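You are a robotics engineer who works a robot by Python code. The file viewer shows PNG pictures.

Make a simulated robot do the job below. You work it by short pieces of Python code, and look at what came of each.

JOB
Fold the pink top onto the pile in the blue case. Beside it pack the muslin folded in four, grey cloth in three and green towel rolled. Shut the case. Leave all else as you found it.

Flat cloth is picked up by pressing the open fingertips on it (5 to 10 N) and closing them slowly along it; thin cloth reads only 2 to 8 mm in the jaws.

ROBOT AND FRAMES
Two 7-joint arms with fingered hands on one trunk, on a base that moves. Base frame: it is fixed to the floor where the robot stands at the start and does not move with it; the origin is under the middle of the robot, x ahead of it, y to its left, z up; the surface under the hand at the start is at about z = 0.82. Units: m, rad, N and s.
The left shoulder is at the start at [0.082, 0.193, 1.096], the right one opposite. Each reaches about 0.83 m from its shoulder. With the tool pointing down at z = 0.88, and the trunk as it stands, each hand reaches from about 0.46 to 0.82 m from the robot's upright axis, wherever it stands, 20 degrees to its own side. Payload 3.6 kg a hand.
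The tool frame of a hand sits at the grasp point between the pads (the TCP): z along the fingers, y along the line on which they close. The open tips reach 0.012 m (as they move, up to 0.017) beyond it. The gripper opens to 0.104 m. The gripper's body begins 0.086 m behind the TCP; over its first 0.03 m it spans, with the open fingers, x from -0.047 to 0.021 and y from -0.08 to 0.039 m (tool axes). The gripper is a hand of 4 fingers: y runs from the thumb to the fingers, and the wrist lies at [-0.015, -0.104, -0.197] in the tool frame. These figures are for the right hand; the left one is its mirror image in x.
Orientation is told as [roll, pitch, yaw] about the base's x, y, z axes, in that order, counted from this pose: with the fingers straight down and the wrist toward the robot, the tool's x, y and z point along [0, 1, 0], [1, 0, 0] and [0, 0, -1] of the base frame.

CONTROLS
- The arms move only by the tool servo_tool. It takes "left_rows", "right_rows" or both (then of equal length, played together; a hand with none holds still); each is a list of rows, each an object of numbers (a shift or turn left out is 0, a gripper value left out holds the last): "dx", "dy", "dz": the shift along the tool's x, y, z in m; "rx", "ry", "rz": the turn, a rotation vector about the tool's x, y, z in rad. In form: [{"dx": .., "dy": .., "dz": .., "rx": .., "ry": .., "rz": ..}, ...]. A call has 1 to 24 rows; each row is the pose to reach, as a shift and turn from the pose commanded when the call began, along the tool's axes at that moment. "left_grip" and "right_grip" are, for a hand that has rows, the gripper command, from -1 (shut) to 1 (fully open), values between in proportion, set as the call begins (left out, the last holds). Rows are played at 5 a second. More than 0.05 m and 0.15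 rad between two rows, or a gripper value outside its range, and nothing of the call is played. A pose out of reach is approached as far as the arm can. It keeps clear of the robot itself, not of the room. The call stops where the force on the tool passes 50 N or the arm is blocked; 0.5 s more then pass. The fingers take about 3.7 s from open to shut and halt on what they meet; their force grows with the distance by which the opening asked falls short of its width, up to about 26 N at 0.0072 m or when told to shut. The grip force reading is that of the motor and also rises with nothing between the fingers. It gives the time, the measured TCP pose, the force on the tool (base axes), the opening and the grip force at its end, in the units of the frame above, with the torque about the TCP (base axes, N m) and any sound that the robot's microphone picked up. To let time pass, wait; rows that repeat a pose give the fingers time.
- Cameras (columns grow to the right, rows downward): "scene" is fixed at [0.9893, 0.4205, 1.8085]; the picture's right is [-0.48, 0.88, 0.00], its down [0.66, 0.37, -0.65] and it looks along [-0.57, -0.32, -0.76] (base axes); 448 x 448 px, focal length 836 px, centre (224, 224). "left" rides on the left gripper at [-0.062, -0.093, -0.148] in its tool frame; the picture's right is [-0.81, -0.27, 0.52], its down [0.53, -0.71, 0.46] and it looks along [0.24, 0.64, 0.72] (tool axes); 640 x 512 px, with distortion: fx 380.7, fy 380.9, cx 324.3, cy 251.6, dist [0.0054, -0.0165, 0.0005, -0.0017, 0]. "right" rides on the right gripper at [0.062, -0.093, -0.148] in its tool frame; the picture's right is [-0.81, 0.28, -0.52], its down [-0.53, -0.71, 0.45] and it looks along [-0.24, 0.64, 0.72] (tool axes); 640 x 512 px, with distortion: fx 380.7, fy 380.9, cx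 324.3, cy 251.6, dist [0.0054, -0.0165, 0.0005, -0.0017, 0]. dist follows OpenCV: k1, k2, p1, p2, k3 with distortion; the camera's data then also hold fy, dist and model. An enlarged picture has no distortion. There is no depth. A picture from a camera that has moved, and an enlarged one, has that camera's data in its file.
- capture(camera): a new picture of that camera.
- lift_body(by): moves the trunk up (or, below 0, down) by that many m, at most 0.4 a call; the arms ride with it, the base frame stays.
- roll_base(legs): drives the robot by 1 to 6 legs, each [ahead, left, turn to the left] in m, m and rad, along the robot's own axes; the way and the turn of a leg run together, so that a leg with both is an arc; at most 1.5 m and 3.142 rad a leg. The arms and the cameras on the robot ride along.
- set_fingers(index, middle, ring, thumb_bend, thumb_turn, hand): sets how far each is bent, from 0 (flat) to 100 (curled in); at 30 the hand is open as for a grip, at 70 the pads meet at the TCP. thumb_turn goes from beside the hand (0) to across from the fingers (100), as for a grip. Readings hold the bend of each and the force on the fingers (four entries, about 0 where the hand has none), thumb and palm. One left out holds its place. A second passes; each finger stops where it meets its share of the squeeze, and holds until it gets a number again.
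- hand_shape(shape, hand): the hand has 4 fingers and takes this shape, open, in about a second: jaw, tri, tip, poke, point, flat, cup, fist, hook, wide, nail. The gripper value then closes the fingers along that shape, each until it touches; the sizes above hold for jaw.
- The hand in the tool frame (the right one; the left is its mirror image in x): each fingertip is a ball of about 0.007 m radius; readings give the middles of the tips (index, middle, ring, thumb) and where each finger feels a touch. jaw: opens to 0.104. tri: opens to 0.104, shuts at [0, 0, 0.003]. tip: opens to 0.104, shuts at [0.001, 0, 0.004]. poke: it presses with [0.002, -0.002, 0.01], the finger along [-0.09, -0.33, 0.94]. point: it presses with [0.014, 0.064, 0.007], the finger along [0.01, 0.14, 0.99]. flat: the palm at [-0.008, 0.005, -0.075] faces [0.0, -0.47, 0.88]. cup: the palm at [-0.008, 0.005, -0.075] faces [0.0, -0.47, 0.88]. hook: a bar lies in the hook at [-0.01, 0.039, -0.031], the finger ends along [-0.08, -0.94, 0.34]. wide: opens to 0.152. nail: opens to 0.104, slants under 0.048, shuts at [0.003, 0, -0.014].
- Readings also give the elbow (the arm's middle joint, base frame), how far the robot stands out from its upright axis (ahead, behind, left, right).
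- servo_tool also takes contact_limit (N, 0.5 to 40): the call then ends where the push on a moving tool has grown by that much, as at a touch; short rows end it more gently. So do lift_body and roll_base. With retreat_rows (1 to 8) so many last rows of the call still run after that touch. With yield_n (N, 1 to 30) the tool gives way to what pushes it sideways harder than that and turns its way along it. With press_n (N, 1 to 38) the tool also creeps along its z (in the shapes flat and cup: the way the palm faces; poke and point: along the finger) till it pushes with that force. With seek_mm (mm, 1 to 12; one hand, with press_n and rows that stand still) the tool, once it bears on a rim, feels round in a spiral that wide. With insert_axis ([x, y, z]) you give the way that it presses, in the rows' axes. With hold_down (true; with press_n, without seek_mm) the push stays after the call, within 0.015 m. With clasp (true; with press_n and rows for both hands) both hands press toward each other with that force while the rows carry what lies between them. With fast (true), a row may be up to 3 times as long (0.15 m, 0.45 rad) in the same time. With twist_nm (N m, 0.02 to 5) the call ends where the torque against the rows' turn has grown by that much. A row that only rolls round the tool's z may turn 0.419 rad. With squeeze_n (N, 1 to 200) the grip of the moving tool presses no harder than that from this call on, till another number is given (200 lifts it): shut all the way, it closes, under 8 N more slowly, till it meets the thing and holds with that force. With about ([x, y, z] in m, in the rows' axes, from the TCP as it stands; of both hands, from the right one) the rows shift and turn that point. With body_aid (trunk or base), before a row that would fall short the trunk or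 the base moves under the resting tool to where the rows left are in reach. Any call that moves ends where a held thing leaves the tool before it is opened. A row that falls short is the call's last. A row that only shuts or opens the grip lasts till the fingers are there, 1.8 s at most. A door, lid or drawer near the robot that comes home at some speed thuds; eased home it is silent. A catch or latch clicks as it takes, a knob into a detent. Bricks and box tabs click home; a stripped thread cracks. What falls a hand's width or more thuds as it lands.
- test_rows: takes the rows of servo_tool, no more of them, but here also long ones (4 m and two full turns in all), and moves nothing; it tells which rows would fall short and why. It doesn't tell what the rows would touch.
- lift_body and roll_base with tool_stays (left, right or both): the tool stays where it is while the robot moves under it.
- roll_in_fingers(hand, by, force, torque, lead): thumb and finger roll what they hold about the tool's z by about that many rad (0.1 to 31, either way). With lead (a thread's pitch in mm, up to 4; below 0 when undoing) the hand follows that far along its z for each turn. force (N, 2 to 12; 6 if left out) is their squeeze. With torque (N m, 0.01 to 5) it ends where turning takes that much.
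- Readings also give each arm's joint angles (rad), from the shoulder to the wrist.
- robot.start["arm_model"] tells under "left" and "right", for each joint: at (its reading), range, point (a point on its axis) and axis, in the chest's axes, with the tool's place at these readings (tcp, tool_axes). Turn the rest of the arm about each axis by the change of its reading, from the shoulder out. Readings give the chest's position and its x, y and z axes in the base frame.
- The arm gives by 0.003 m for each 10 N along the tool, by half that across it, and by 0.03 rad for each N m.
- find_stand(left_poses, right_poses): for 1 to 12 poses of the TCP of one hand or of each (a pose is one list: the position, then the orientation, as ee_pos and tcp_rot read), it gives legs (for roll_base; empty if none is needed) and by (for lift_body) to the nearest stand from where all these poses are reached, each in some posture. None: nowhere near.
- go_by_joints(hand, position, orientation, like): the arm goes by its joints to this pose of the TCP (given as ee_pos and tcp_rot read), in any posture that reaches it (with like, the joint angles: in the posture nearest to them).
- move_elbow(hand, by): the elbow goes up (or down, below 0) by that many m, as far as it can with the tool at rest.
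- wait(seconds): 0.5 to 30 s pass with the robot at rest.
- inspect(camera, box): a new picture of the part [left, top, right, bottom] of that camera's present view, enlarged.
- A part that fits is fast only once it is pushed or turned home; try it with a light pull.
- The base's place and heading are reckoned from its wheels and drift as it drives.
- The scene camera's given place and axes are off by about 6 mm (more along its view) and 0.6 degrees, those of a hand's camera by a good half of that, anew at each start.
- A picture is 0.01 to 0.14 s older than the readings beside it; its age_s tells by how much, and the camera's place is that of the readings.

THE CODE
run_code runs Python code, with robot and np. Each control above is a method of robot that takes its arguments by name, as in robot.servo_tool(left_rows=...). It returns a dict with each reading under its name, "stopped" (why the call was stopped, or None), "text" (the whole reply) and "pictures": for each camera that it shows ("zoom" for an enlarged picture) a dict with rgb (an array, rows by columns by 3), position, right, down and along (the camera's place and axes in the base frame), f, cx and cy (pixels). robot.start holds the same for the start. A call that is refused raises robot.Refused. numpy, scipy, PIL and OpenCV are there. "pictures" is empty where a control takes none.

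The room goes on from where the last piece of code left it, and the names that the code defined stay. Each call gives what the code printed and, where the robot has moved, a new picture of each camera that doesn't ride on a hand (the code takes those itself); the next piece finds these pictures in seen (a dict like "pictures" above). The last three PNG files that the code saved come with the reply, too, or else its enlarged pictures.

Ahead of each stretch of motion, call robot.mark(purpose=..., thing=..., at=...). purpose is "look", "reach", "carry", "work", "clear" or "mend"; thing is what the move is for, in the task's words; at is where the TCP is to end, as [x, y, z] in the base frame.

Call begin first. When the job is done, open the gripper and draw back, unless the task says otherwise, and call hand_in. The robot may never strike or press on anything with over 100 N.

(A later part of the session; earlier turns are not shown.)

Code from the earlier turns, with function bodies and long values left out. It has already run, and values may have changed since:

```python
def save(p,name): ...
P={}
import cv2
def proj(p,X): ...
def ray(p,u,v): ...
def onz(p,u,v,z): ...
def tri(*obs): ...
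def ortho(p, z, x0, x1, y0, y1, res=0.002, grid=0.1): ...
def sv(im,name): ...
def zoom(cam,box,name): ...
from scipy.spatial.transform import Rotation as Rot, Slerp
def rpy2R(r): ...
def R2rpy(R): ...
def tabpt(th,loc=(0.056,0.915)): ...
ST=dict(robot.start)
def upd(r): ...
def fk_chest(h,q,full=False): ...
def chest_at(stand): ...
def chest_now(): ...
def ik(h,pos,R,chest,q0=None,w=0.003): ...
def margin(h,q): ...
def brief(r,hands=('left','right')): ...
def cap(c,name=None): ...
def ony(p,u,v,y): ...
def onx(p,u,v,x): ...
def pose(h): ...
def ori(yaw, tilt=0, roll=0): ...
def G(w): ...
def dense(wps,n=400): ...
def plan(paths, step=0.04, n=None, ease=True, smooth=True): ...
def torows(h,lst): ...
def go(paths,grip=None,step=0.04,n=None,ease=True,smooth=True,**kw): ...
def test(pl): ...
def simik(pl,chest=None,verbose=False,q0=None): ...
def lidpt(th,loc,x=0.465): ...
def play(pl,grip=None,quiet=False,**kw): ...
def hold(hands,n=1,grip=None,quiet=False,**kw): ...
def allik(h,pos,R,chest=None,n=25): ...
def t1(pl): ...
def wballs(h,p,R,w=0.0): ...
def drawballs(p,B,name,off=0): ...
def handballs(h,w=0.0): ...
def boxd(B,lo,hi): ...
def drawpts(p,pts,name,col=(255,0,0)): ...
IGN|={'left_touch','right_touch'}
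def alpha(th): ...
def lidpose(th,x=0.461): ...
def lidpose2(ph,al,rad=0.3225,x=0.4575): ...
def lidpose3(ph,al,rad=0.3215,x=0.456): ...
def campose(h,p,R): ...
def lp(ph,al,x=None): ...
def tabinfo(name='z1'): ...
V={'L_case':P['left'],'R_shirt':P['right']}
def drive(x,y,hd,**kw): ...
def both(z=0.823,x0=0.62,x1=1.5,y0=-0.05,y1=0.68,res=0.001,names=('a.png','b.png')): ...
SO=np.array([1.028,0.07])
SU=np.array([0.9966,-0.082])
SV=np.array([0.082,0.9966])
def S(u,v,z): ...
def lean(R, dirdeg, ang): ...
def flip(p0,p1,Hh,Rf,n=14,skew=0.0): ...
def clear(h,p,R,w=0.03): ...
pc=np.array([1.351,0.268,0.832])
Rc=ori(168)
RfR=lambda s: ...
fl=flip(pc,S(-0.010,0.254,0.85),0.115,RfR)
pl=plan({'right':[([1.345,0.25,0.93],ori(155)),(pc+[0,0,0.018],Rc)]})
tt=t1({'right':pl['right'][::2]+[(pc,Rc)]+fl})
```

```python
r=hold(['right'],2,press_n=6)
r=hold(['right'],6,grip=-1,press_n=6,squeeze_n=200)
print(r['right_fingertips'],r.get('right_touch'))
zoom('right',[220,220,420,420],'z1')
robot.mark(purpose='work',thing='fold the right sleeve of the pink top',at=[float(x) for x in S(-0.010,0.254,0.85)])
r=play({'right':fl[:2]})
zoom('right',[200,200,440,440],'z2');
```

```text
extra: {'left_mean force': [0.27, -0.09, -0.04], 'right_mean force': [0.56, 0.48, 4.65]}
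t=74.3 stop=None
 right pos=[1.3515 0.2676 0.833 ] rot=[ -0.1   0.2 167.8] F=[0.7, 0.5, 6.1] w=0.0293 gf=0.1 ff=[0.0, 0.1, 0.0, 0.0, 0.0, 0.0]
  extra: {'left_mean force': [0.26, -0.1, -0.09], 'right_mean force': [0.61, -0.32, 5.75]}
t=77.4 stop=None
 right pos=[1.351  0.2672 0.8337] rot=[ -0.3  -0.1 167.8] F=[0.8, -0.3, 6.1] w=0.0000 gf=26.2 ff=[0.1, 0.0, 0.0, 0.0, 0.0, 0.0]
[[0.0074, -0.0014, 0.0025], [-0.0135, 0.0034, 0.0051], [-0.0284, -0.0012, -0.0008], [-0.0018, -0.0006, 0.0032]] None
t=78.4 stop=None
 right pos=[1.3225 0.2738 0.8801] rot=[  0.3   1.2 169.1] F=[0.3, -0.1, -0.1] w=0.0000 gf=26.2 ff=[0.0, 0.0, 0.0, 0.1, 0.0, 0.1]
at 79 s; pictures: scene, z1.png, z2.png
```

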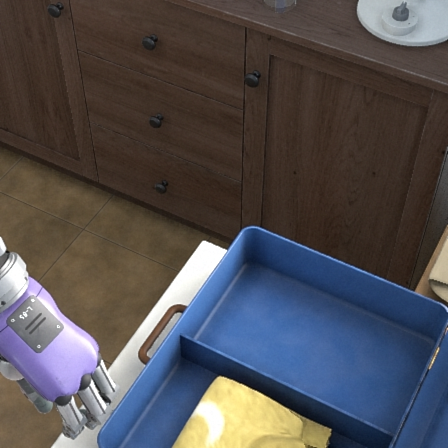

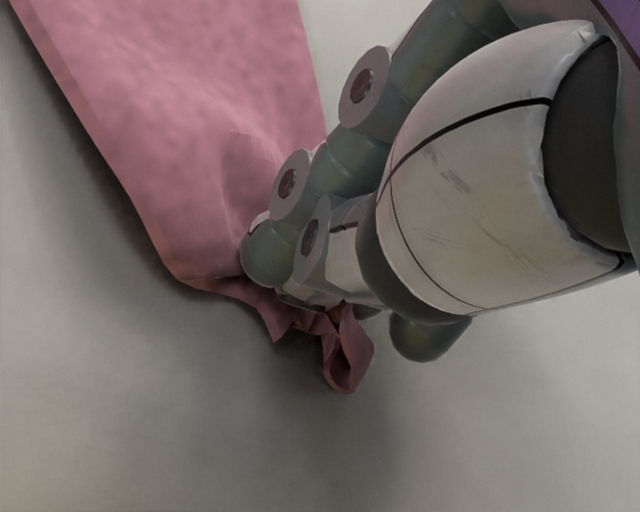

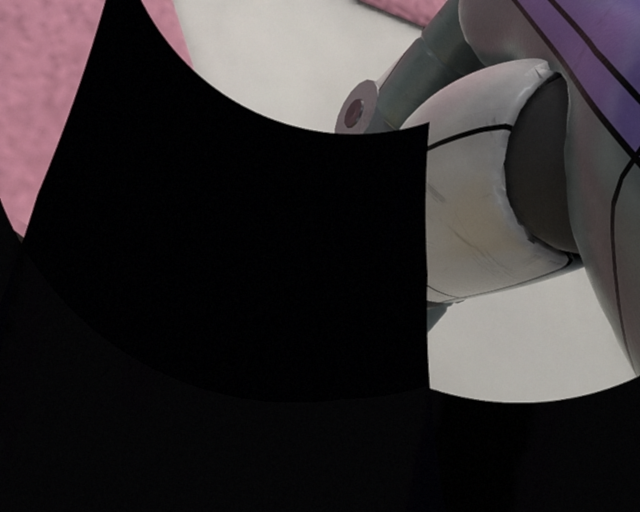

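```python
cap('right','right'); cap('left','left'); print(r['text'])
```

```text
t: 78.4
left_ee_pos: [0.7002, 0.1094, 1.0998]
left_tcp_rot: [0.003, 0.0, 1.498]
left_force: [0.3, 0.1, 0.2]
left_ft_torque: [-0.03, 0.04, 0.01]
left_gripper_width: 0.0207
left_gripper_force: 0.1
left_shape: jaw
left_bend: [62.0, 62.0, 62.0, 61.0, 100.0]
left_finger forces: [0.0, 0.0, 0.0, 0.0, 0.0, 0.1]
left_fingertips: [[-0.0055, 0.0173, 0.0038], [0.0113, 0.0173, 0.0039], [0.0278, 0.0179, 0.0004], [-0.0002, -0.0184, 0.0031]]
left_joint angles: [0.852, 2.176, 0.023, 2.039, 2.005, -0.976, 0.389]
left_elbow: [0.589, -0.269, 1.275]
right_ee_pos: [1.3225, 0.2738, 0.8801]
right_tcp_rot: [0.005, 0.021, 2.951]
right_force: [0.3, -0.1, -0.1]
right_ft_torque: [0.0, 0.03, -0.01]
right_gripper_width: 0.0
right_gripper_force: 26.2
right_shape: jaw
right_bend: [71.0, 69.0, 72.0, 70.0, 100.0]
right_finger forces: [0.0, 0.0, 0.0, 0.1, 0.0, 0.1]
right_fingertips: [[0.0074, -0.0014, 0.0025], [-0.0124, 0.0045, 0.0066], [-0.0284, -0.0012, -0.0008], [-0.0009, 0.001, 0.002]]
right_joint angles: [1.773, 0.744, -0.833, 1.005, 1.67, -1.602, -1.197]
right_elbow: [1.426, -0.014, 1.026]
right joints allow a turn about the tool's z of: [3.84, -0.524]
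trunk travel left (down, up): [-0.327, 0.209]
robot x, y, heading: [1.0375, -0.3293, 1.572]
stands out: [0.66, 0.28, 0.52, 0.48]
chest position: [1.0381, -0.2649, 1.1067]
chest axes: [[0.0009, 0.8398, -0.5429], [-1.0, 0.0011, 0.0], [0.0006, 0.5429, 0.8398]]
at 79 s; pictures: right.png, left.png
```

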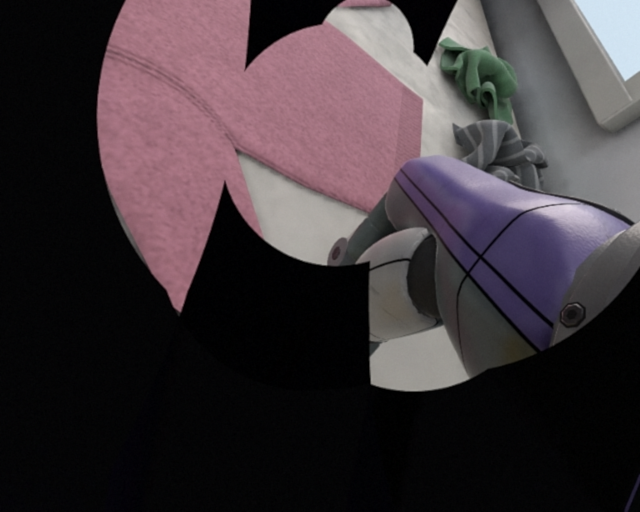

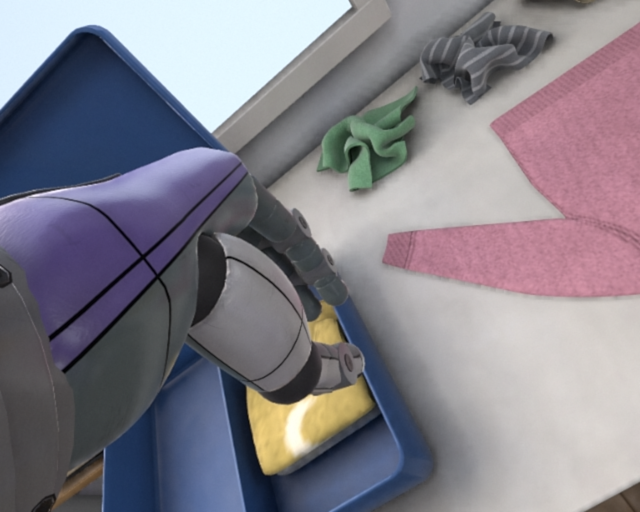

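```python
SO=SO+[0.011,-0.002]
fl=flip(pc,S(-0.010,0.254,0.85),0.115,RfR)
r=play({'right':fl[2:-1]})
cap('right','right'); cap('left','left');
```

```text
t=81.3 stop=None
 right pos=[1.0617 0.3187 0.8744] rot=[  0.    7.6 174.7] F=[-0.1, 0.2, -0.1] w=0.0000 gf=25.8 ff=[0.0, 0.0, 0.0, 0.0, 0.1, 0.0]
at 81 s; pictures: scene, right.png, left.png
```

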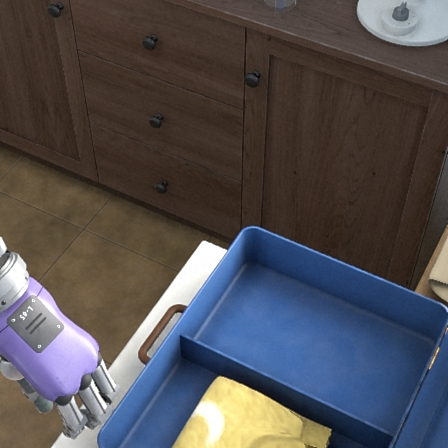

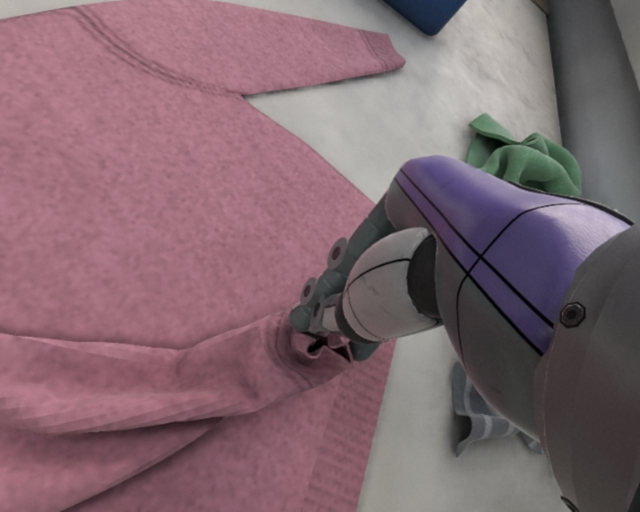

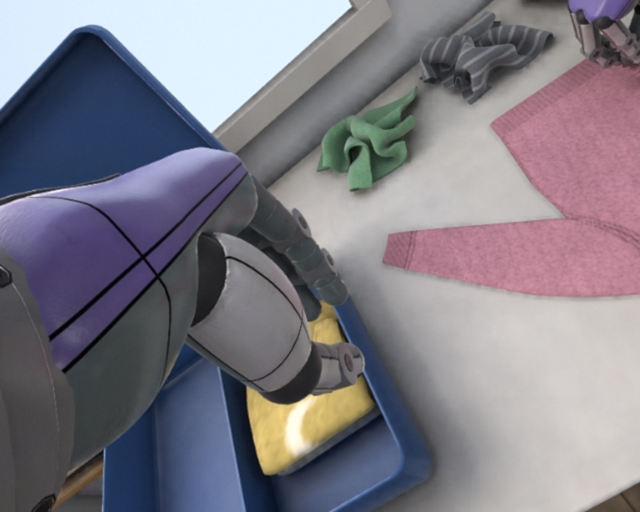

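```python
from matplotlib.path import Path as MPath
```

```text
Traceback (most recent call last):
  File "code53", line 2, in <module>
    from matplotlib.path import Path as MPath
ModuleNotFoundError: No module named 'matplotlib'
at 81 s; pictures: none, as the robot has not moved
```

```python
MK=np.zeros((512,640),np.uint8)
cv2.fillPoly(MK,[np.array([(640,210),(500,178),(440,152),(398,158),(383,190),(343,203),(295,270),(290,320),(278,365),(280,398),(380,408),(445,345),(490,412),(538,447),(540,512),(640,512)])],1)
MASK={'right':MK,'left':MK[:,::-1]}
def camrel(h):
    p0,R0_=pose(h); c=cap(h)
    return dict(c,position=R0_.T@(c['position']-p0),right=R0_.T@c['right'],down=R0_.T@c['down'],along=R0_.T@c['along'])
CREL={h:camrel(h) for h in('left','right')}
def camat(h,p,R):
    c=CREL[h]; return dict(c,position=np.asarray(p)+R@c['position'],right=R@c['right'],down=R@c['down'],along=R@c['along'])
def vis(h,p,R,pts):
    uv=np.nan_to_num(proj(camat(h,p,R),pts),nan=-9).round().astype(int)
    ok=(uv[:,0]>=3)&(uv[:,0]<637)&(uv[:,1]>=3)&(uv[:,1]<509)
    ok[ok]=MASK[h][uv[ok,1],uv[ok,0]]==0; return ok
def gridpts(x0,x1,y0,y1,z=0.825):
    X,Y=np.meshgrid(np.linspace(x0,x1,12),np.linspace(y0,y1,12)); return np.c_[X.ravel(),Y.ravel(),np.full(144,z)]
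g=gridpts(0.88,1.22,0.05,0.42); out=[]
for x in [1.15,1.2,1.25,1.3]:
 for y in [0.05,0.1,0.15,0.2]:
  for z_ in [1.0,1.05,1.1]:
   for yaw in [90,110,130,150]:
    for tilt in [-20,-10,0]:
        out.append((vis('right',[x,y,z_],ori(yaw,tilt),g).mean(),x,y,z_,yaw,tilt))
for o in sorted(out,key=lambda a:(-round(a[0],2),a[3],a[1]))[:25]: print(np.round(o,2))
```

```text
[  0.96   1.25   0.05   1.1  110.   -10.  ]
[  0.94   1.3    0.05   1.1  110.   -10.  ]
[  0.93   1.2    0.05   1.1   90.   -10.  ]
[  0.93   1.3    0.15   1.1  130.   -10.  ]
[  0.92   1.25   0.05   1.05 110.   -10.  ]
[  0.92   1.25   0.05   1.05 110.     0.  ]
[  0.92   1.3    0.05   1.05 110.     0.  ]
[  0.92   1.3    0.1    1.05 130.   -10.  ]
[  0.92   1.3    0.15   1.05 130.   -10.  ]
[  0.92   1.15   0.05   1.1   90.   -10.  ]
[  0.92   1.25   0.05   1.1  110.     0.  ]
[  0.92   1.25   0.1    1.1  110.   -20.  ]
[  0.92   1.25   0.1    1.1  110.   -10.  ]
[  0.92   1.3    0.05   1.1  110.     0.  ]
[  0.92   1.3    0.1    1.1  130.   -10.  ]
[  0.92   1.3    0.1    1.1  130.     0.  ]
[  0.91   1.3    0.1    1.05 130.     0.  ]
[  0.91   1.15   0.05   1.1   90.   -20.  ]
[  0.9    1.25   0.05   1.   110.     0.  ]
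[  0.9   1.3   0.1   1.  130.    0. ]
[  0.9    1.15   0.1    1.1   90.   -20.  ]
[  0.9   1.2   0.1   1.1 110.  -20. ]
[  0.9    1.25   0.05   1.1  110.   -20.  ]
[  0.9    1.25   0.15   1.1  130.   -20.  ]
[  0.9    1.25   0.15   1.1  130.   -10.  ]
at 81 s; pictures: none, as the robot has not moved
```

```python
pe=S(-0.010,0.254,0.846); Re=ori(175,-8)
r=go({'right':[(pe,Re)]},n=2,quiet=True)
robot.mark(purpose='clear',thing='right sleeve of the pink top',at=[1.3,0.13,1.04])
r=hold(['right'],3,grip=G(0.03),quiet=True)
pl=plan({'right':[(pe+[-0.006,0.004,0.045],Re),([1.17,0.24,0.99],ori(155,-6)),([1.3,0.13,1.04],ori(130,-5))]}); print(t1(pl))
r=play(pl)
both(x0=0.62,x1=1.35,y0=-0.02,y1=0.48)
save(P['right'],'right.png')
```

```text
extra: {'left_mean force': [0.19, -0.04, 0.04], 'right_mean force': [0.18, 0.31, 0.35]}
['every row is in reach']
t=86.4 stop=None
 right pos=[1.2997 0.1302 1.0403] rot=[  0.3   5.  130. ] F=[0.1, 0.2, 0.4] w=0.0308 gf=0.1 ff=[0.0, 0.1, 0.0, 0.1, 0.1, 0.0]
at 86 s; pictures: scene, a.png, b.png, right.png
```

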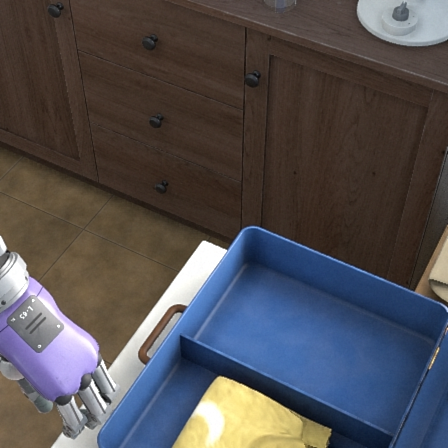

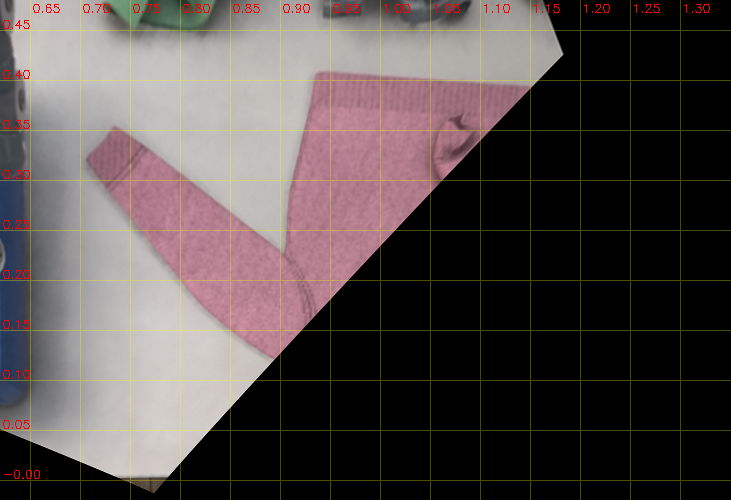

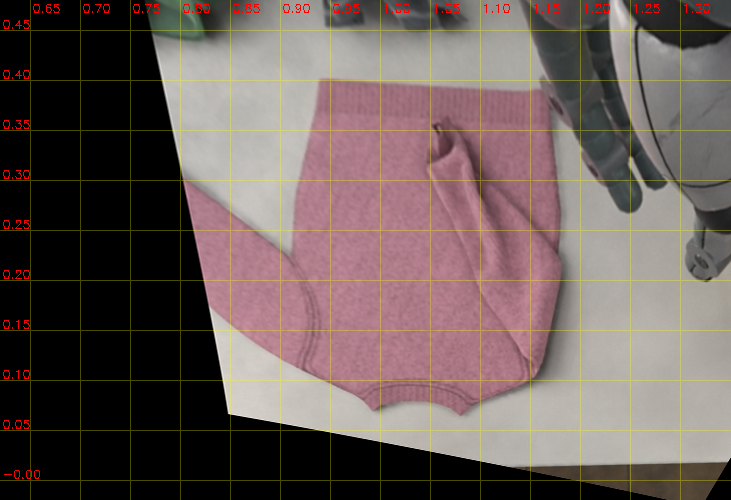

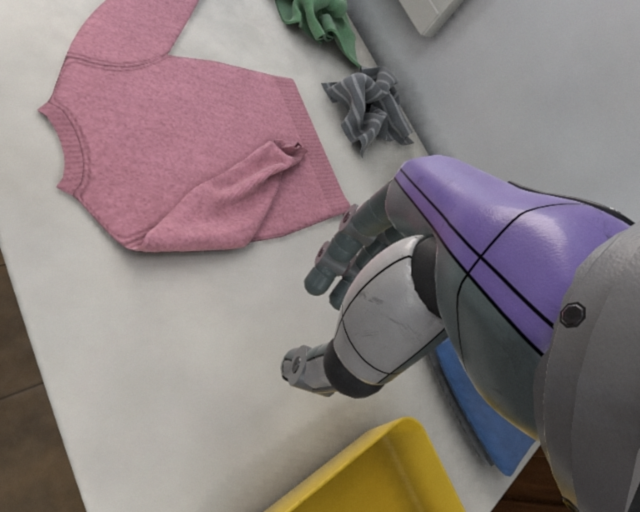

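```python
def pinch(hands,F=6,n=6,quiet=False):
    hold(hands,2,press_n=F,quiet=True)
    r=hold(hands,n,grip=-1,press_n=F,squeeze_n=200,quiet=quiet); return r
IGN|={'left_mean force','right_mean force'}
pc=np.array([0.734,0.325,0.832]); Rc=ori(33,0)
RfL=lambda s: ori(33-25*s,-8*s)
fl=flip(pc,[1.036,0.326,0.848],0.115,RfL)
pl=plan({'left':[([0.735,0.25,0.97],ori(55)),([0.737,0.315,0.89],ori(37)),(pc+[0,0,0.012],Rc)]}); print(len(pl['left']),np.min([clear('left',p,R,0.03) for p,R in pl['left']+[(pc,Rc)]+fl],0))
tt=t1({'left':pl['left'][::2]+[(pc,Rc)]+fl}); print(tt); simik({'left':pl['left']+fl})
```

```text
10 [0.03  0.048 0.32 ]
['left hand would fall short: row 13, 14, 15, 16, 17, 18, 19, 20 (row 13: joint 2 at its end (1 is at the shoulder); short by 0.019 m and 0.017 rad; another posture of the arm reaches the last pose; with body_aid the robot looks for a place from which the rows are in reach)']
left max err 0.088 at 23/24 q end [-1.11  2.54  1.57  1.44  1.78 -0.81 -0.69] elbow [0.69 0.02 1.07]
at 86 s; pictures: scene
```

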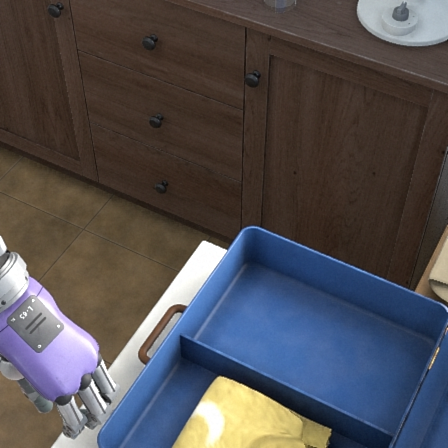

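```python
def mirror(q): return np.array(q)*[1,1,-1,1,-1,-1,-1]
def jpath(h,qa,qb,n=13):
    cp,cR=chest_now()
    for s in np.linspace(0,1,n):
        p,R,pts=fk_chest(h,np.array(qa)+(np.array(qb)-np.array(qa))*s,True); p=cp+cR@p; R=cR@R
        print(np.round(p,3),'z-axis',np.round(R[:,2],2),'elbow',np.round(cp+cR@pts[3],2),'wrist',np.round(cp+cR@pts[5],2),clear(h,p,R))
print(ST['right_joint angles'])
tp,tR=np.array([0.76,0.22,0.98]),ori(50)
qT=ik('left',tp,tR,chest_now(),mirror([1.7,0.8,-0.8,1.4,1.5,-1.5,-0.6]));print(qT)
jpath('left',ST['left_joint angles'],qT[0])
qA2=ik('left',tp,tR,chest_now(),np.array([1.7,0.8,0.3,1.5,2.2,-1.4,-0.6]));print(qA2)
simik({'left':[(pc,Rc)]+fl},q0={'left':qT[0]}); simik({'left':[(pc,Rc)]+fl},q0={'left':qA2[0]})
```

```text
[1.855, 1.183, -0.689, 1.969, 1.679, -1.62, 0.073]
(array([ 1.4449,  0.5647,  0.0141,  1.7117, -2.1142,  1.9771,  2.8097]), np.float64(9.102146313605526e-05), np.float64(0.0006296350938694954), array([ 0.6784, -0.0276,  0.9483]))
[0.701 0.109 1.1  ] z-axis [-0.  0. -1.] elbow [ 0.59 -0.27  1.27] wrist [0.68 0.01 1.3 ] [0.186 0.257 0.729]
[0.681 0.178 1.152] z-axis [ 0.04  0.39 -0.92] elbow [ 0.57 -0.27  1.24] wrist [0.66 0.   1.29] [0.228 0.213 0.752]
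[0.676 0.217 1.218] z-axis [ 0.12  0.7  -0.7 ] elbow [ 0.55 -0.26  1.2 ] wrist [0.64 0.01 1.28] [0.288 0.194 0.77 ]
[0.685 0.224 1.28 ] z-axis [ 0.24  0.87 -0.43] elbow [ 0.54 -0.25  1.17] wrist [0.62 0.01 1.27] [0.329 0.204 0.781]
[0.708 0.207 1.319] z-axis [ 0.39  0.9  -0.2 ] elbow [ 0.53 -0.23  1.13] wrist [0.61 0.02 1.26] [0.315 0.238 0.786]
[0.738 0.182 1.327] z-axis [ 0.55  0.83 -0.08] elbow [ 0.53 -0.21  1.09] wrist [0.6  0.03 1.24] [0.3   0.27  0.784]
[0.769 0.161 1.302] z-axis [ 0.67  0.74 -0.1 ] elbow [ 0.54 -0.19  1.06] wrist [0.6  0.04 1.23] [0.284 0.292 0.753]
[0.793 0.155 1.251] z-axis [ 0.72  0.65 -0.24] elbow [ 0.55 -0.16  1.03] wrist [0.6  0.05 1.21] [0.255 0.297 0.708]
[0.806 0.164 1.187] z-axis [ 0.67  0.59 -0.45] elbow [ 0.57 -0.14  1.  ] wrist [0.6  0.07 1.2 ] [0.229 0.284 0.66 ]
[0.806 0.184 1.12 ] z-axis [ 0.54  0.52 -0.67] elbow [ 0.59 -0.11  0.98] wrist [0.61 0.09 1.19] [0.212 0.258 0.629]
[0.793 0.206 1.06 ] z-axis [ 0.34  0.41 -0.85] elbow [ 0.61 -0.08  0.97] wrist [0.63 0.11 1.18] [0.177 0.22  0.616]
[0.775 0.219 1.012] z-axis [ 0.14  0.23 -0.96] elbow [ 0.64 -0.05  0.95] wrist [0.65 0.13 1.18] [0.133 0.184 0.616]
[0.76 0.22 0.98] z-axis [ 0.  0. -1.] elbow [ 0.68 -0.03  0.95] wrist [0.68 0.15 1.18] [0.107 0.157 0.622]
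(array([ 1.5218,  0.8955, -0.3588,  1.7118,  1.3525, -1.6417, -0.1942]), np.float64(2.64226612598313e-05), np.float64(0.0003292007821756907), array([ 0.6086, -0.0669,  0.9994]))
left max err 0.000 at 0/15 q end [ 1.81 -0.07 -0.44  0.6  -2.29  1.56  2.07] elbow [0.88 0.05 1.02]
left max err 0.000 at 0/15 q end [ 1.87  0.01 -0.76  0.6   1.17 -1.47 -1.01] elbow [0.86 0.06 1.03]
at 86 s; pictures: none, as the robot has not moved
```

```python
tp,tR=np.array([0.75,0.27,0.93]),ori(42)
qT=ik('left',tp,tR,chest_now(),np.array([1.8,0.75,-0.7,1.4,1.5,-1.6,-0.6]));print(qT)
jpath('left',ST['left_joint angles'],qT[0],9)
```

```text
(array([ 1.6486,  0.8887, -0.6463,  1.4079,  1.4721, -1.4473, -0.5048]), np.float64(1.2088244058880432e-05), np.float64(0.00010192601219474853), array([ 0.6146, -0.0517,  1.016 ]))
[0.701 0.109 1.1  ] z-axis [-0.  0. -1.] elbow [ 0.59 -0.27  1.27] wrist [0.68 0.01 1.3 ] [0.186 0.257 0.729]
[0.661 0.118 1.093] z-axis [ 0.03  0.04 -1.  ] elbow [ 0.56 -0.27  1.23] wrist [0.63 0.01 1.28] [0.176 0.248 0.764]
[0.632 0.129 1.074] z-axis [ 0.07  0.07 -1.  ] elbow [ 0.54 -0.26  1.18] wrist [0.59 0.01 1.26] [0.156 0.234 0.787]
[0.617 0.144 1.046] z-axis [ 0.09  0.07 -0.99] elbow [ 0.54 -0.24  1.14] wrist [0.56 0.03 1.23] [0.128 0.213 0.795]
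[0.616 0.165 1.015] z-axis [ 0.11  0.06 -0.99] elbow [ 0.53 -0.21  1.1 ] wrist [0.55 0.06 1.2 ] [0.097 0.185 0.787]
[0.632 0.19  0.984] z-axis [ 0.12  0.04 -0.99] elbow [ 0.54 -0.18  1.06] wrist [0.56 0.09 1.17] [0.067 0.153 0.762]
[0.661 0.217 0.958] z-axis [ 0.1   0.02 -0.99] elbow [ 0.56 -0.14  1.04] wrist [0.58 0.13 1.15] [0.041 0.119 0.725]
[0.701 0.245 0.94 ] z-axis [ 0.06  0.   -1.  ] elbow [ 0.58 -0.09  1.02] wrist [0.61 0.17 1.13] [0.036 0.097 0.676]
[0.75 0.27 0.93] z-axis [-0. -0. -1.] elbow [ 0.61 -0.05  1.02] wrist [0.66 0.21 1.13] [0.072 0.113 0.62 ]
at 86 s; pictures: none, as the robot has not moved
```

```python
def gj(h,p,R,like):
    q=ik(h,p,R,chest_now(),np.array(like))[0]
    r=upd(robot.go_by_joints(hand=h,position=[float(x) for x in p],orientation=[float(x) for x in R2rpy(R)],like=[float(x) for x in q])); brief(r,[h]); print(r[h+'_joint angles']); return r
robot.mark(purpose='reach',thing='left cuff of the pink top',at=[float(x) for x in pc])
r=gj('left',[0.76,0.25,0.97],ori(45),qT[0])
pl=plan({'left':[([0.738,0.315,0.885],ori(35)),(pc+[0,0,0.008],Rc)]})
tt=t1({'left':pl['left']+[(pc,Rc)]+fl}); print(tt)
if tt==['every row is in reach']:
    r=play(pl,grip={'left':G(0.03)})
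    zoom('left',[220,220,440,440],'z1'); cap('right','right')
```

```text
t=89.0 stop=None
 left pos=[0.7606 0.2498 0.9699] rot=[-0.2  0.  45. ] F=[0.1, 0.0, -0.2] w=0.0207 gf=0.1 ff=[0.0, 0.0, 0.0, 0.0, 0.0, 0.0]
[1.669, 0.915, -0.593, 1.536, 1.457, -1.52, -0.344]
['every row is in reach']
t=90.6 stop=None
 left pos=[0.7332 0.325  0.8399] rot=[ 0.   0.1 33. ] F=[-0.1, 0.1, -0.1] w=0.0286 gf=0.1 ff=[0.1, 0.0, 0.1, 0.1, 0.0, 0.0]
at 91 s; pictures: scene, z1.png, right.png
```

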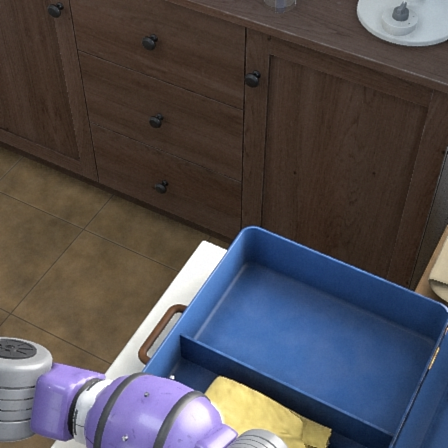

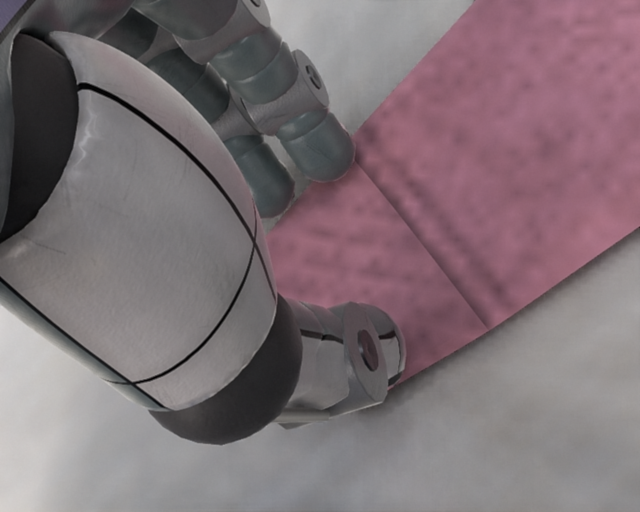

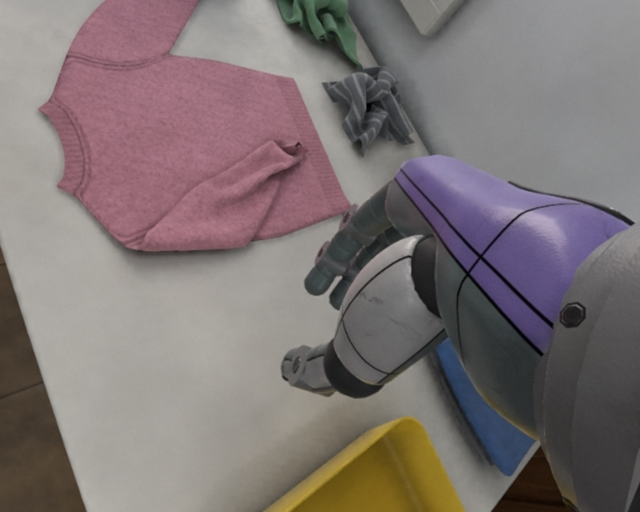

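```python
r=go({'left':[(pc+[0,0,0.001],Rc)]},n=1,quiet=True)
r=pinch(['left'])
robot.mark(purpose='work',thing='fold the left sleeve of the pink top',at=[1.036,0.326,0.848])
r=play({'left':fl[:-1]})
cap('left','left'); cap('right','right');
```

```text
t=94.5 stop=None
 left pos=[0.7338 0.326  0.8334] rot=[ 0.2 -0.1 33.1] F=[-0.4, -0.2, 5.7] w=0.0000 gf=26.2 ff=[0.0, 0.1, 0.1, 0.0, 0.0, 0.0]
t=97.6 stop=None
 left pos=[1.0242 0.3247 0.8694] rot=[0.1 7.7 9.5] F=[0.2, 0.3, 0.1] w=0.0000 gf=26.1 ff=[0.0, 0.1, 0.0, 0.0, 0.0, 0.1]
at 98 s; pictures: scene, left.png, right.png
```

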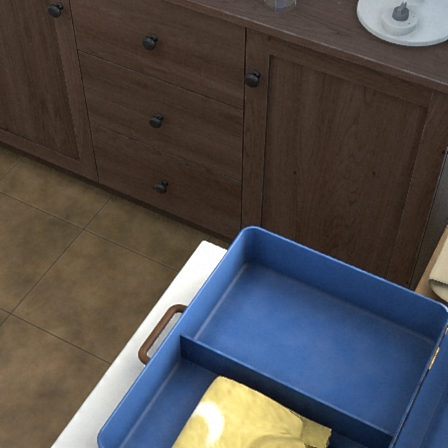

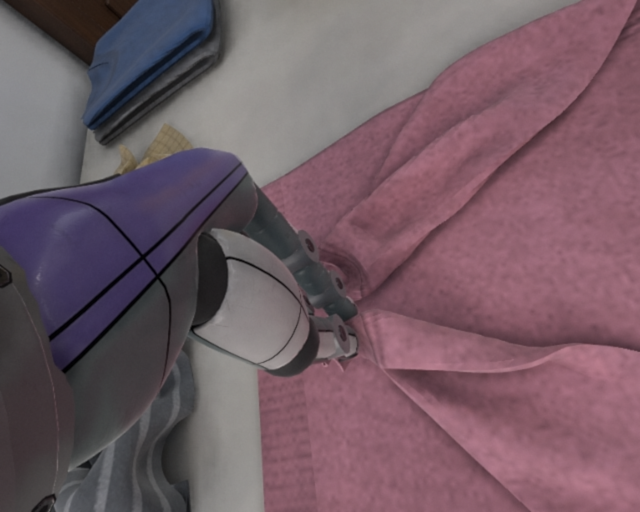

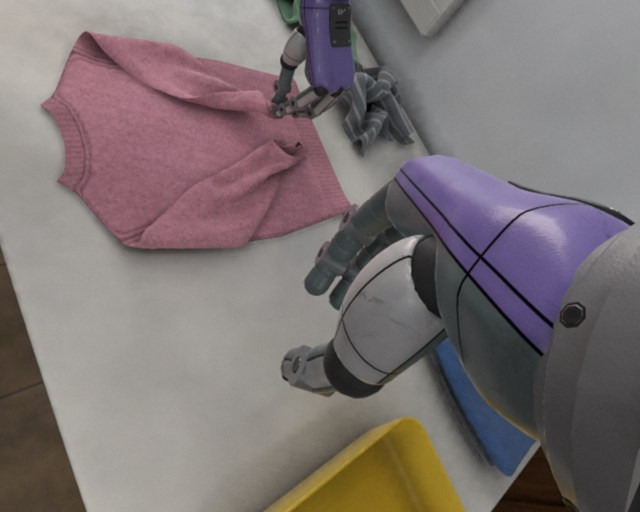

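```python
pe=np.array([1.030,0.325,0.843]); Re=ori(8,-8)
r=go({'left':[(pe,Re)]},n=2,quiet=True)
robot.mark(purpose='clear',thing='left sleeve of the pink top',at=[0.92,0.36,0.94])
r=hold(['left'],3,grip=G(0.028),quiet=True)
r=go({'left':[(pe+[0.004,0.0,0.045],Re),([0.92,0.36,0.94],ori(40,0))]})
both(x0=0.8,x1=1.3,y0=0.0,y1=0.48,res=0.0006)
```

```text
t=101.9 stop=None
 left pos=[0.9202 0.3602 0.9399] rot=[-0.1  0.  39.8] F=[0.1, 0.3, -0.2] w=0.0295 gf=0.1 ff=[0.0, 0.0, 0.0, 0.1, 0.0, 0.0]
at 102 s; pictures: scene, a.png, b.png
```

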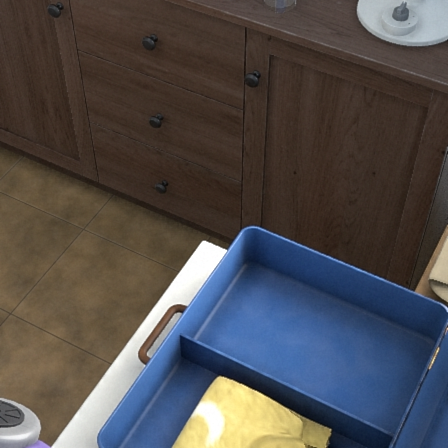

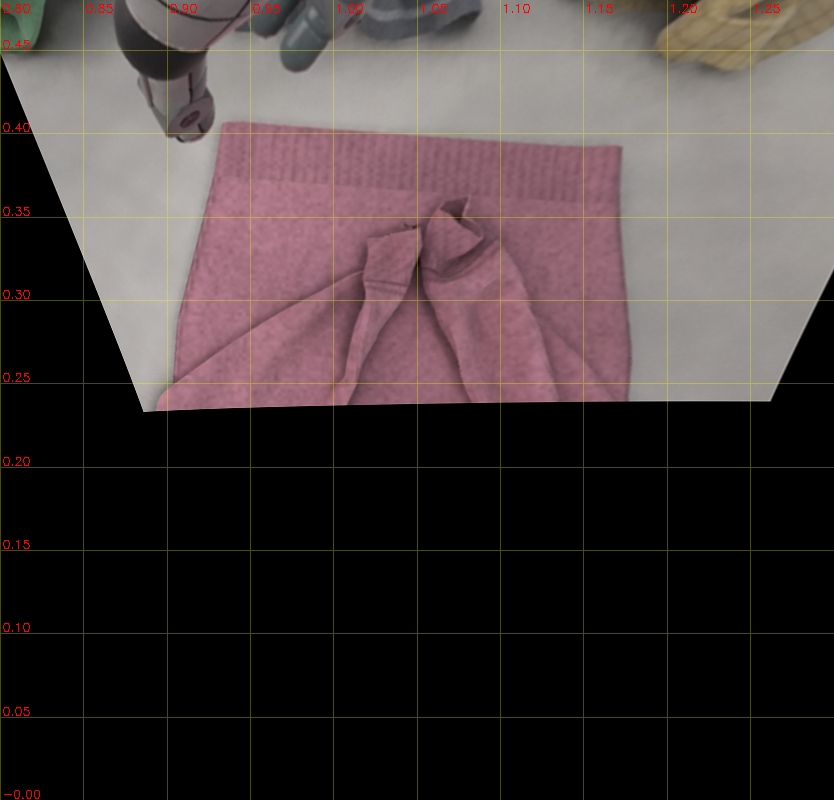

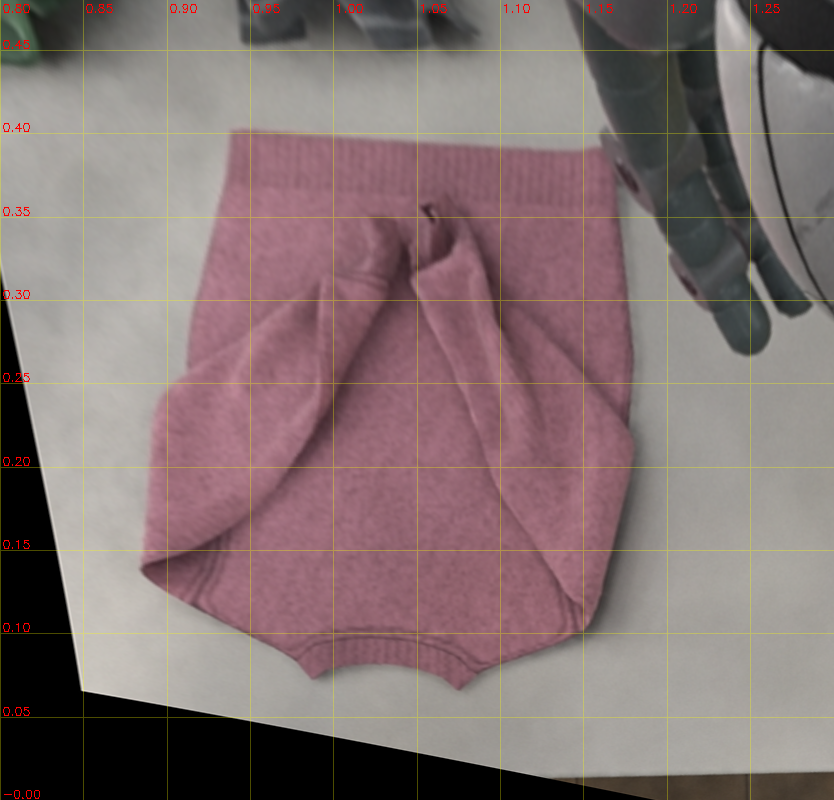

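```python
SO=np.array([1.031,0.078]); SU=np.array([0.9977,-0.068]); SV=np.array([0.068,0.9977])
def toS(x,y): d=np.array([x,y])-SO; return np.round([d@SU,d@SV],3)
pL=np.array([0.948,0.381,0.833]); pR=np.array([0.911,0.151,0.833]); print(toS(*pL[:2]),toS(*pR[:2]))
for yaw in [5,15,25,35]:
    for roll in [0,10]:
        R=lean(ori(yaw),90,roll)
        print(yaw,roll,[round(ik('left',p,R,chest_now())[1],4) for p in [pL,S(-0.03,0.30,0.85)]], np.round(ik('left',pL,R,chest_now())[0],2))
print(t1(plan({'left':[(pL+[0,0,0.04],ori(22)),(pL,ori(20)),(S(-0.06,0.3,0.87),ori(20)),(S(-0.02,0.3,0.85),ori(20))],
  'right':[(pR+[0.03,0,0.09],ori(165)),(pR,ori(172)),(S(-0.07,0.065,0.89),ori(172,10)),(S(-0.01,0.065,0.85),ori(172,20))]})))
zoom('right',[30,10,250,200],'z1');
```

```text
[-0.103  0.297] [-0.125  0.065]
5 0 [np.float64(0.016), np.float64(0.0164)] [ 1.96  0.07 -0.69  0.2   1.32 -1.37 -1.48]
5 10 [np.float64(0.0011), np.float64(0.0013)] [ 1.93  0.09 -0.69  0.28  1.33 -1.32 -1.54]
15 0 [np.float64(0.0079), np.float64(0.0083)] [ 1.96  0.07 -0.69  0.21  1.31 -1.31 -1.33]
15 10 [np.float64(0.0001), np.float64(0.0001)] [ 1.79  0.22 -0.73  0.66  1.32 -1.25 -1.19]
25 0 [np.float64(0.0005), np.float64(0.0007)] [ 1.91  0.11 -0.72  0.34  1.29 -1.26 -1.1 ]
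25 10 [np.float64(0.0), np.float64(0.0)] [ 1.72  0.29 -0.76  0.86  1.25 -1.16 -0.92]
35 0 [np.float64(0.0001), np.float64(0.0001)] [ 1.8   0.22 -0.78  0.68  1.22 -1.21 -0.74]
35 10 [np.float64(0.0), np.float64(0.0)] [ 1.67  0.34 -0.78  1.01  1.15 -1.09 -0.65]
['left hand would fall short: row 11, 12, 13, 14, 15, 16, 17 (row 11: the arm is stretched; short by 0.017 m and 0.017 rad; the last pose is in reach with the trunk moved by -0.05 m; with body_aid the robot looks for a place from which the rows are in reach)']
at 102 s; pictures: scene, z1.png
```

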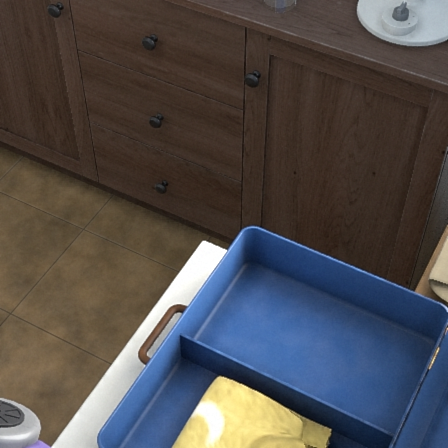

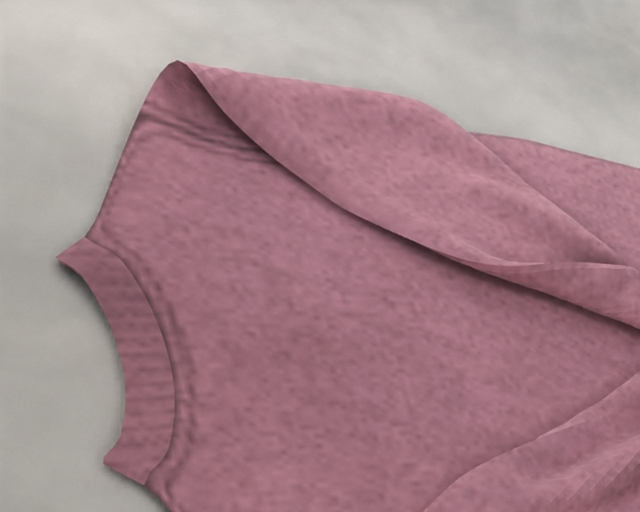

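```python
pL=np.array([0.948,0.381,0.833]); pR=np.array([0.919,0.150,0.833])
robot.mark(purpose='reach',thing='left side of the pink top',at=[float(x) for x in pL])
r=upd(robot.lift_body(by=-0.05)); brief(r); print(r['chest position'],r['chest axes'],r['stands out'],r['trunk travel left (down, up)'],r['left_joint angles'])
print(t1(plan({'left':[(pL+[0,0,0.04],ori(15)),(pL,ori(12)),(S(-0.06,0.3,0.87),ori(10)),(S(-0.02,0.3,0.85),ori(5))],
  'right':[(pR+[0.03,0,0.09],ori(165)),(pR,ori(172)),(S(-0.07,0.065,0.89),ori(172,10)),(S(-0.01,0.065,0.85),ori(172,20))]})))
```

```text
t=103.1 stop=None
 left pos=[0.9205 0.3606 0.8912] rot=[ 0.   0.  39.7] F=[0.3, 0.1, 0.5] w=0.0295 gf=0.1 ff=[0.1, 0.0, 0.1, 0.0, 0.1, 0.0]
 right pos=[1.2998 0.1301 0.9908] rot=[  0.3   5.  130.1] F=[0.4, 0.0, 0.1] w=0.0308 gf=0.0 ff=[0.0, 0.0, 0.1, 0.0, 0.1, 0.1]
[1.0381, -0.2565, 1.06] [[0.0009, 0.8151, -0.5793], [-1.0, 0.001, 0.0], [0.0006, 0.5793, 0.8151]] [0.76, 0.29, 0.34, 0.54] [-0.277, 0.259] [1.817, 0.286, -0.485, 1.061, 0.99, -1.543, -0.49]
['left hand would fall short: row 10, 11, 12, 13, 14, 15, 16, 17 (row 10: the arm is stretched; short by 0.004 m and 0.052 rad; no clear posture reaches the last pose from here; it does with the base 0.1 m ahead and 0.0 to the left; it does with the tool turned by [0.524, 0.052, 0.0] rad about the base axes; with body_aid the robot looks for a place from which the rows are in reach)']
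at 103 s; pictures: scene
```

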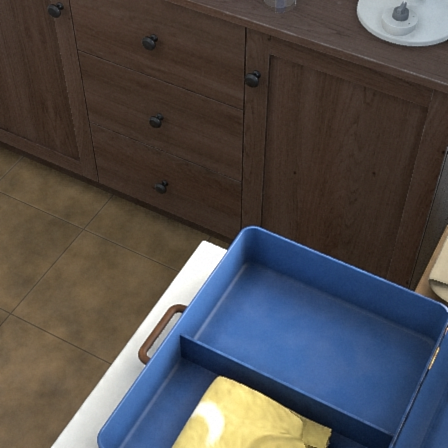

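```python
RL=lean(ori(20),90,7); RR=ori(174)
def sidefold(pL,RL,eL,RLe,HL,pR,RR,eR,RRe,HR,n=8):
    sl=lambda A,B:(lambda s:Slerp([0,1],Rot.from_matrix([A,B]))(s).as_matrix())
    return {'left':flip(pL,eL,HL,sl(RL,RLe),n),'right':flip(pR,eR,HR,sl(RR,RRe),n)}
# inner fingers stay put while closing, so the TCPs end further in
pL2=pL+ori(20)[:,1]*0.008; pR2=pR-RR[:,1]*0.013
print(toS(*pL2[:2]),toS(*pR2[:2]))
sf=sidefold(pL2,RL,S(-0.036,0.300,0.846),lean(ori(12,-10),90,14),0.028,pR2,RR,S(-0.034,0.060,0.853),ori(174,20),0.04)
ap=plan({'left':[([0.94,0.377,0.875],lean(ori(26),90,5)),(pL+[0,0,0.012],RL)],'right':[([0.97,0.15,0.93],ori(165)),(pR+[0,0,0.022],RR)]})
tt=t1({h:ap[h][::2]+[ap[h][-1]]+[({'left':pL,'right':pR}[h],{'left':RL,'right':RR}[h])]+sf[h] for h in ap}); print(len(ap['left']),tt)
if tt==['every row is in reach']:
    r=play(ap,grip={'left':G(0.016),'right':G(0.026)})
    zoom('left',[220,220,440,440],'z1'); zoom('right',[200,220,420,440],'z2')
```

```text
[-0.096  0.3  ] [-0.104  0.064]
12 ['every row is in reach']
t=105.9 stop=None
 left pos=[0.948  0.381  0.8443] rot=[ 6.5 -2.  20.1] F=[0.0, 0.0, 0.1] w=0.0158 gf=0.2 ff=[0.1, 0.1, 0.0, 0.0, 0.1, 0.1]
 right pos=[0.9192 0.1509 0.8536] rot=[ -0.2   0.2 173.8] F=[0.4, 0.1, 0.0] w=0.0257 gf=0.0 ff=[0.0, 0.1, 0.0, 0.0, 0.0, 0.1]
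at 106 s; pictures: scene, z1.png, z2.png
```

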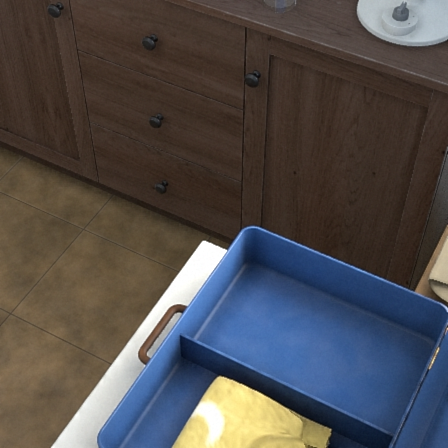

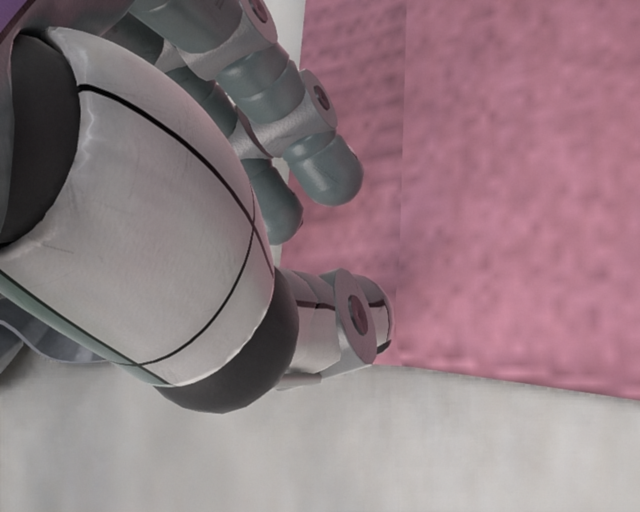

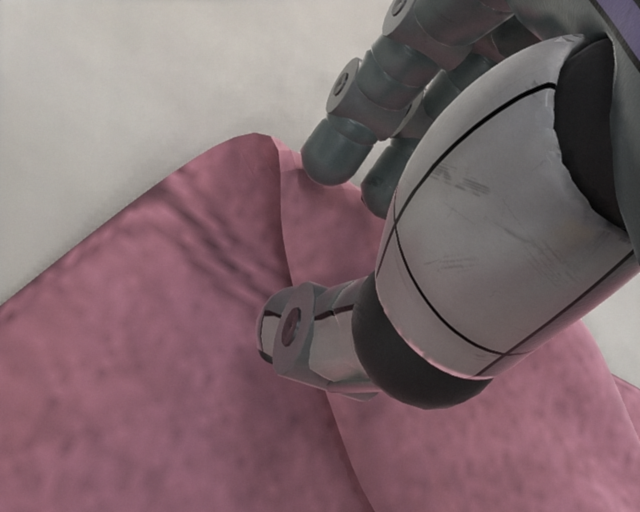

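```python
def tipsw(h,p=None,R=None):
    p0,R0_=pose(h); p=p0 if p is None else np.asarray(p); R=R0_ if R is None else R
    return np.array(ST[h+'_fingertips'])@R.T+p
def landing(h,p=None,R=None,z=0.824,name='a.png',half=0.07,cam=None):
    t=tipsw(h,p,R); c=t.mean(0); pic=zoom(h,[200,180,440,440],'zt') if cam is None else cam
    res=half*2/560; im=ortho(pic,z,c[0]-half,c[0]+half,c[1]-half,c[1]+half,res,0.02)
    for k,x in enumerate(t): cv2.circle(im,(int((x[0]-c[0]+half)/res),int((c[1]+half-x[1])/res)),int(0.007/res),(0,255,0) if k<3 else (0,0,255),2)
    return im
sv(np.hstack([landing('left',pL),landing('right',pR,z=0.828)]),'a.png')
```

```text
at 106 s; pictures: zt.png, a.png
```

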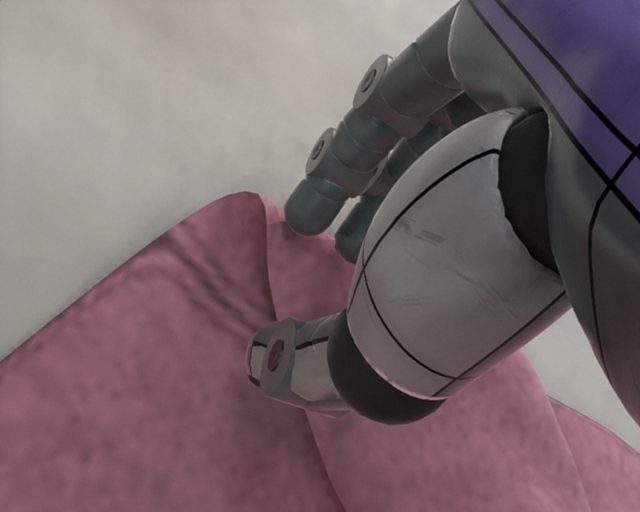

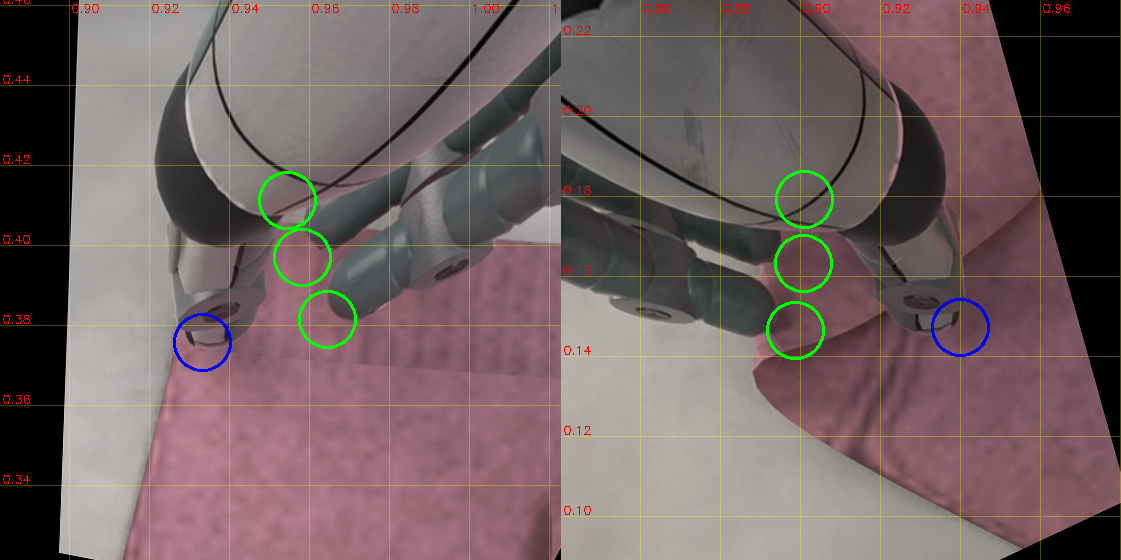

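```python
def pinch2(spec,F=6,n=6):
    # spec: {hand: shift along tool y during closing}
    hands=list(spec); hold(hands,2,press_n=F,quiet=True)
    a={}
    for h in hands:
        m=max(1,int(round(ST[h+'_gripper_width']/0.028*5)))
        a[h+'_rows']=[{'dy':float(spec[h]*min(1,(i+1)/m))} for i in range(max(n,2))]; a[h+'_grip']=-1
    r=upd(robot.servo_tool(**a,press_n=F,squeeze_n=200)); brief(r,hands); return r
pL=np.array([0.945,0.381,0.833]); pR=np.array([0.915,0.156,0.834])
r=go({'left':[(pL+[0,0,0.001],RL)],'right':[(pR+[0,0,0.002],RR)]},n=2,quiet=True)
r=pinch2({'left':0.007,'right':-0.013})
zoom('left',[220,220,440,440],'z1'); zoom('right',[200,220,420,440],'z2')
print(toS(*pose('left')[0][:2]),toS(*pose('right')[0][:2]))
```

```text
t=109.5 stop=None
 left pos=[0.9514 0.384  0.8332] rot=[ 6.9 -2.7 19.8] F=[0.6, 0.0, 3.6] w=0.0000 gf=25.8 ff=[0.0, 0.0, 0.0, 0.0, 0.0, 0.1]
 right pos=[0.9279 0.1545 0.8338] rot=[  0.   -0.4 174.3] F=[-0.2, -0.5, 6.4] w=0.0000 gf=25.9 ff=[0.0, 0.1, 0.1, 0.0, 0.0, 0.0]
[-0.1  0.3] [-0.108  0.069]
at 110 s; pictures: scene, z1.png, z2.png
```

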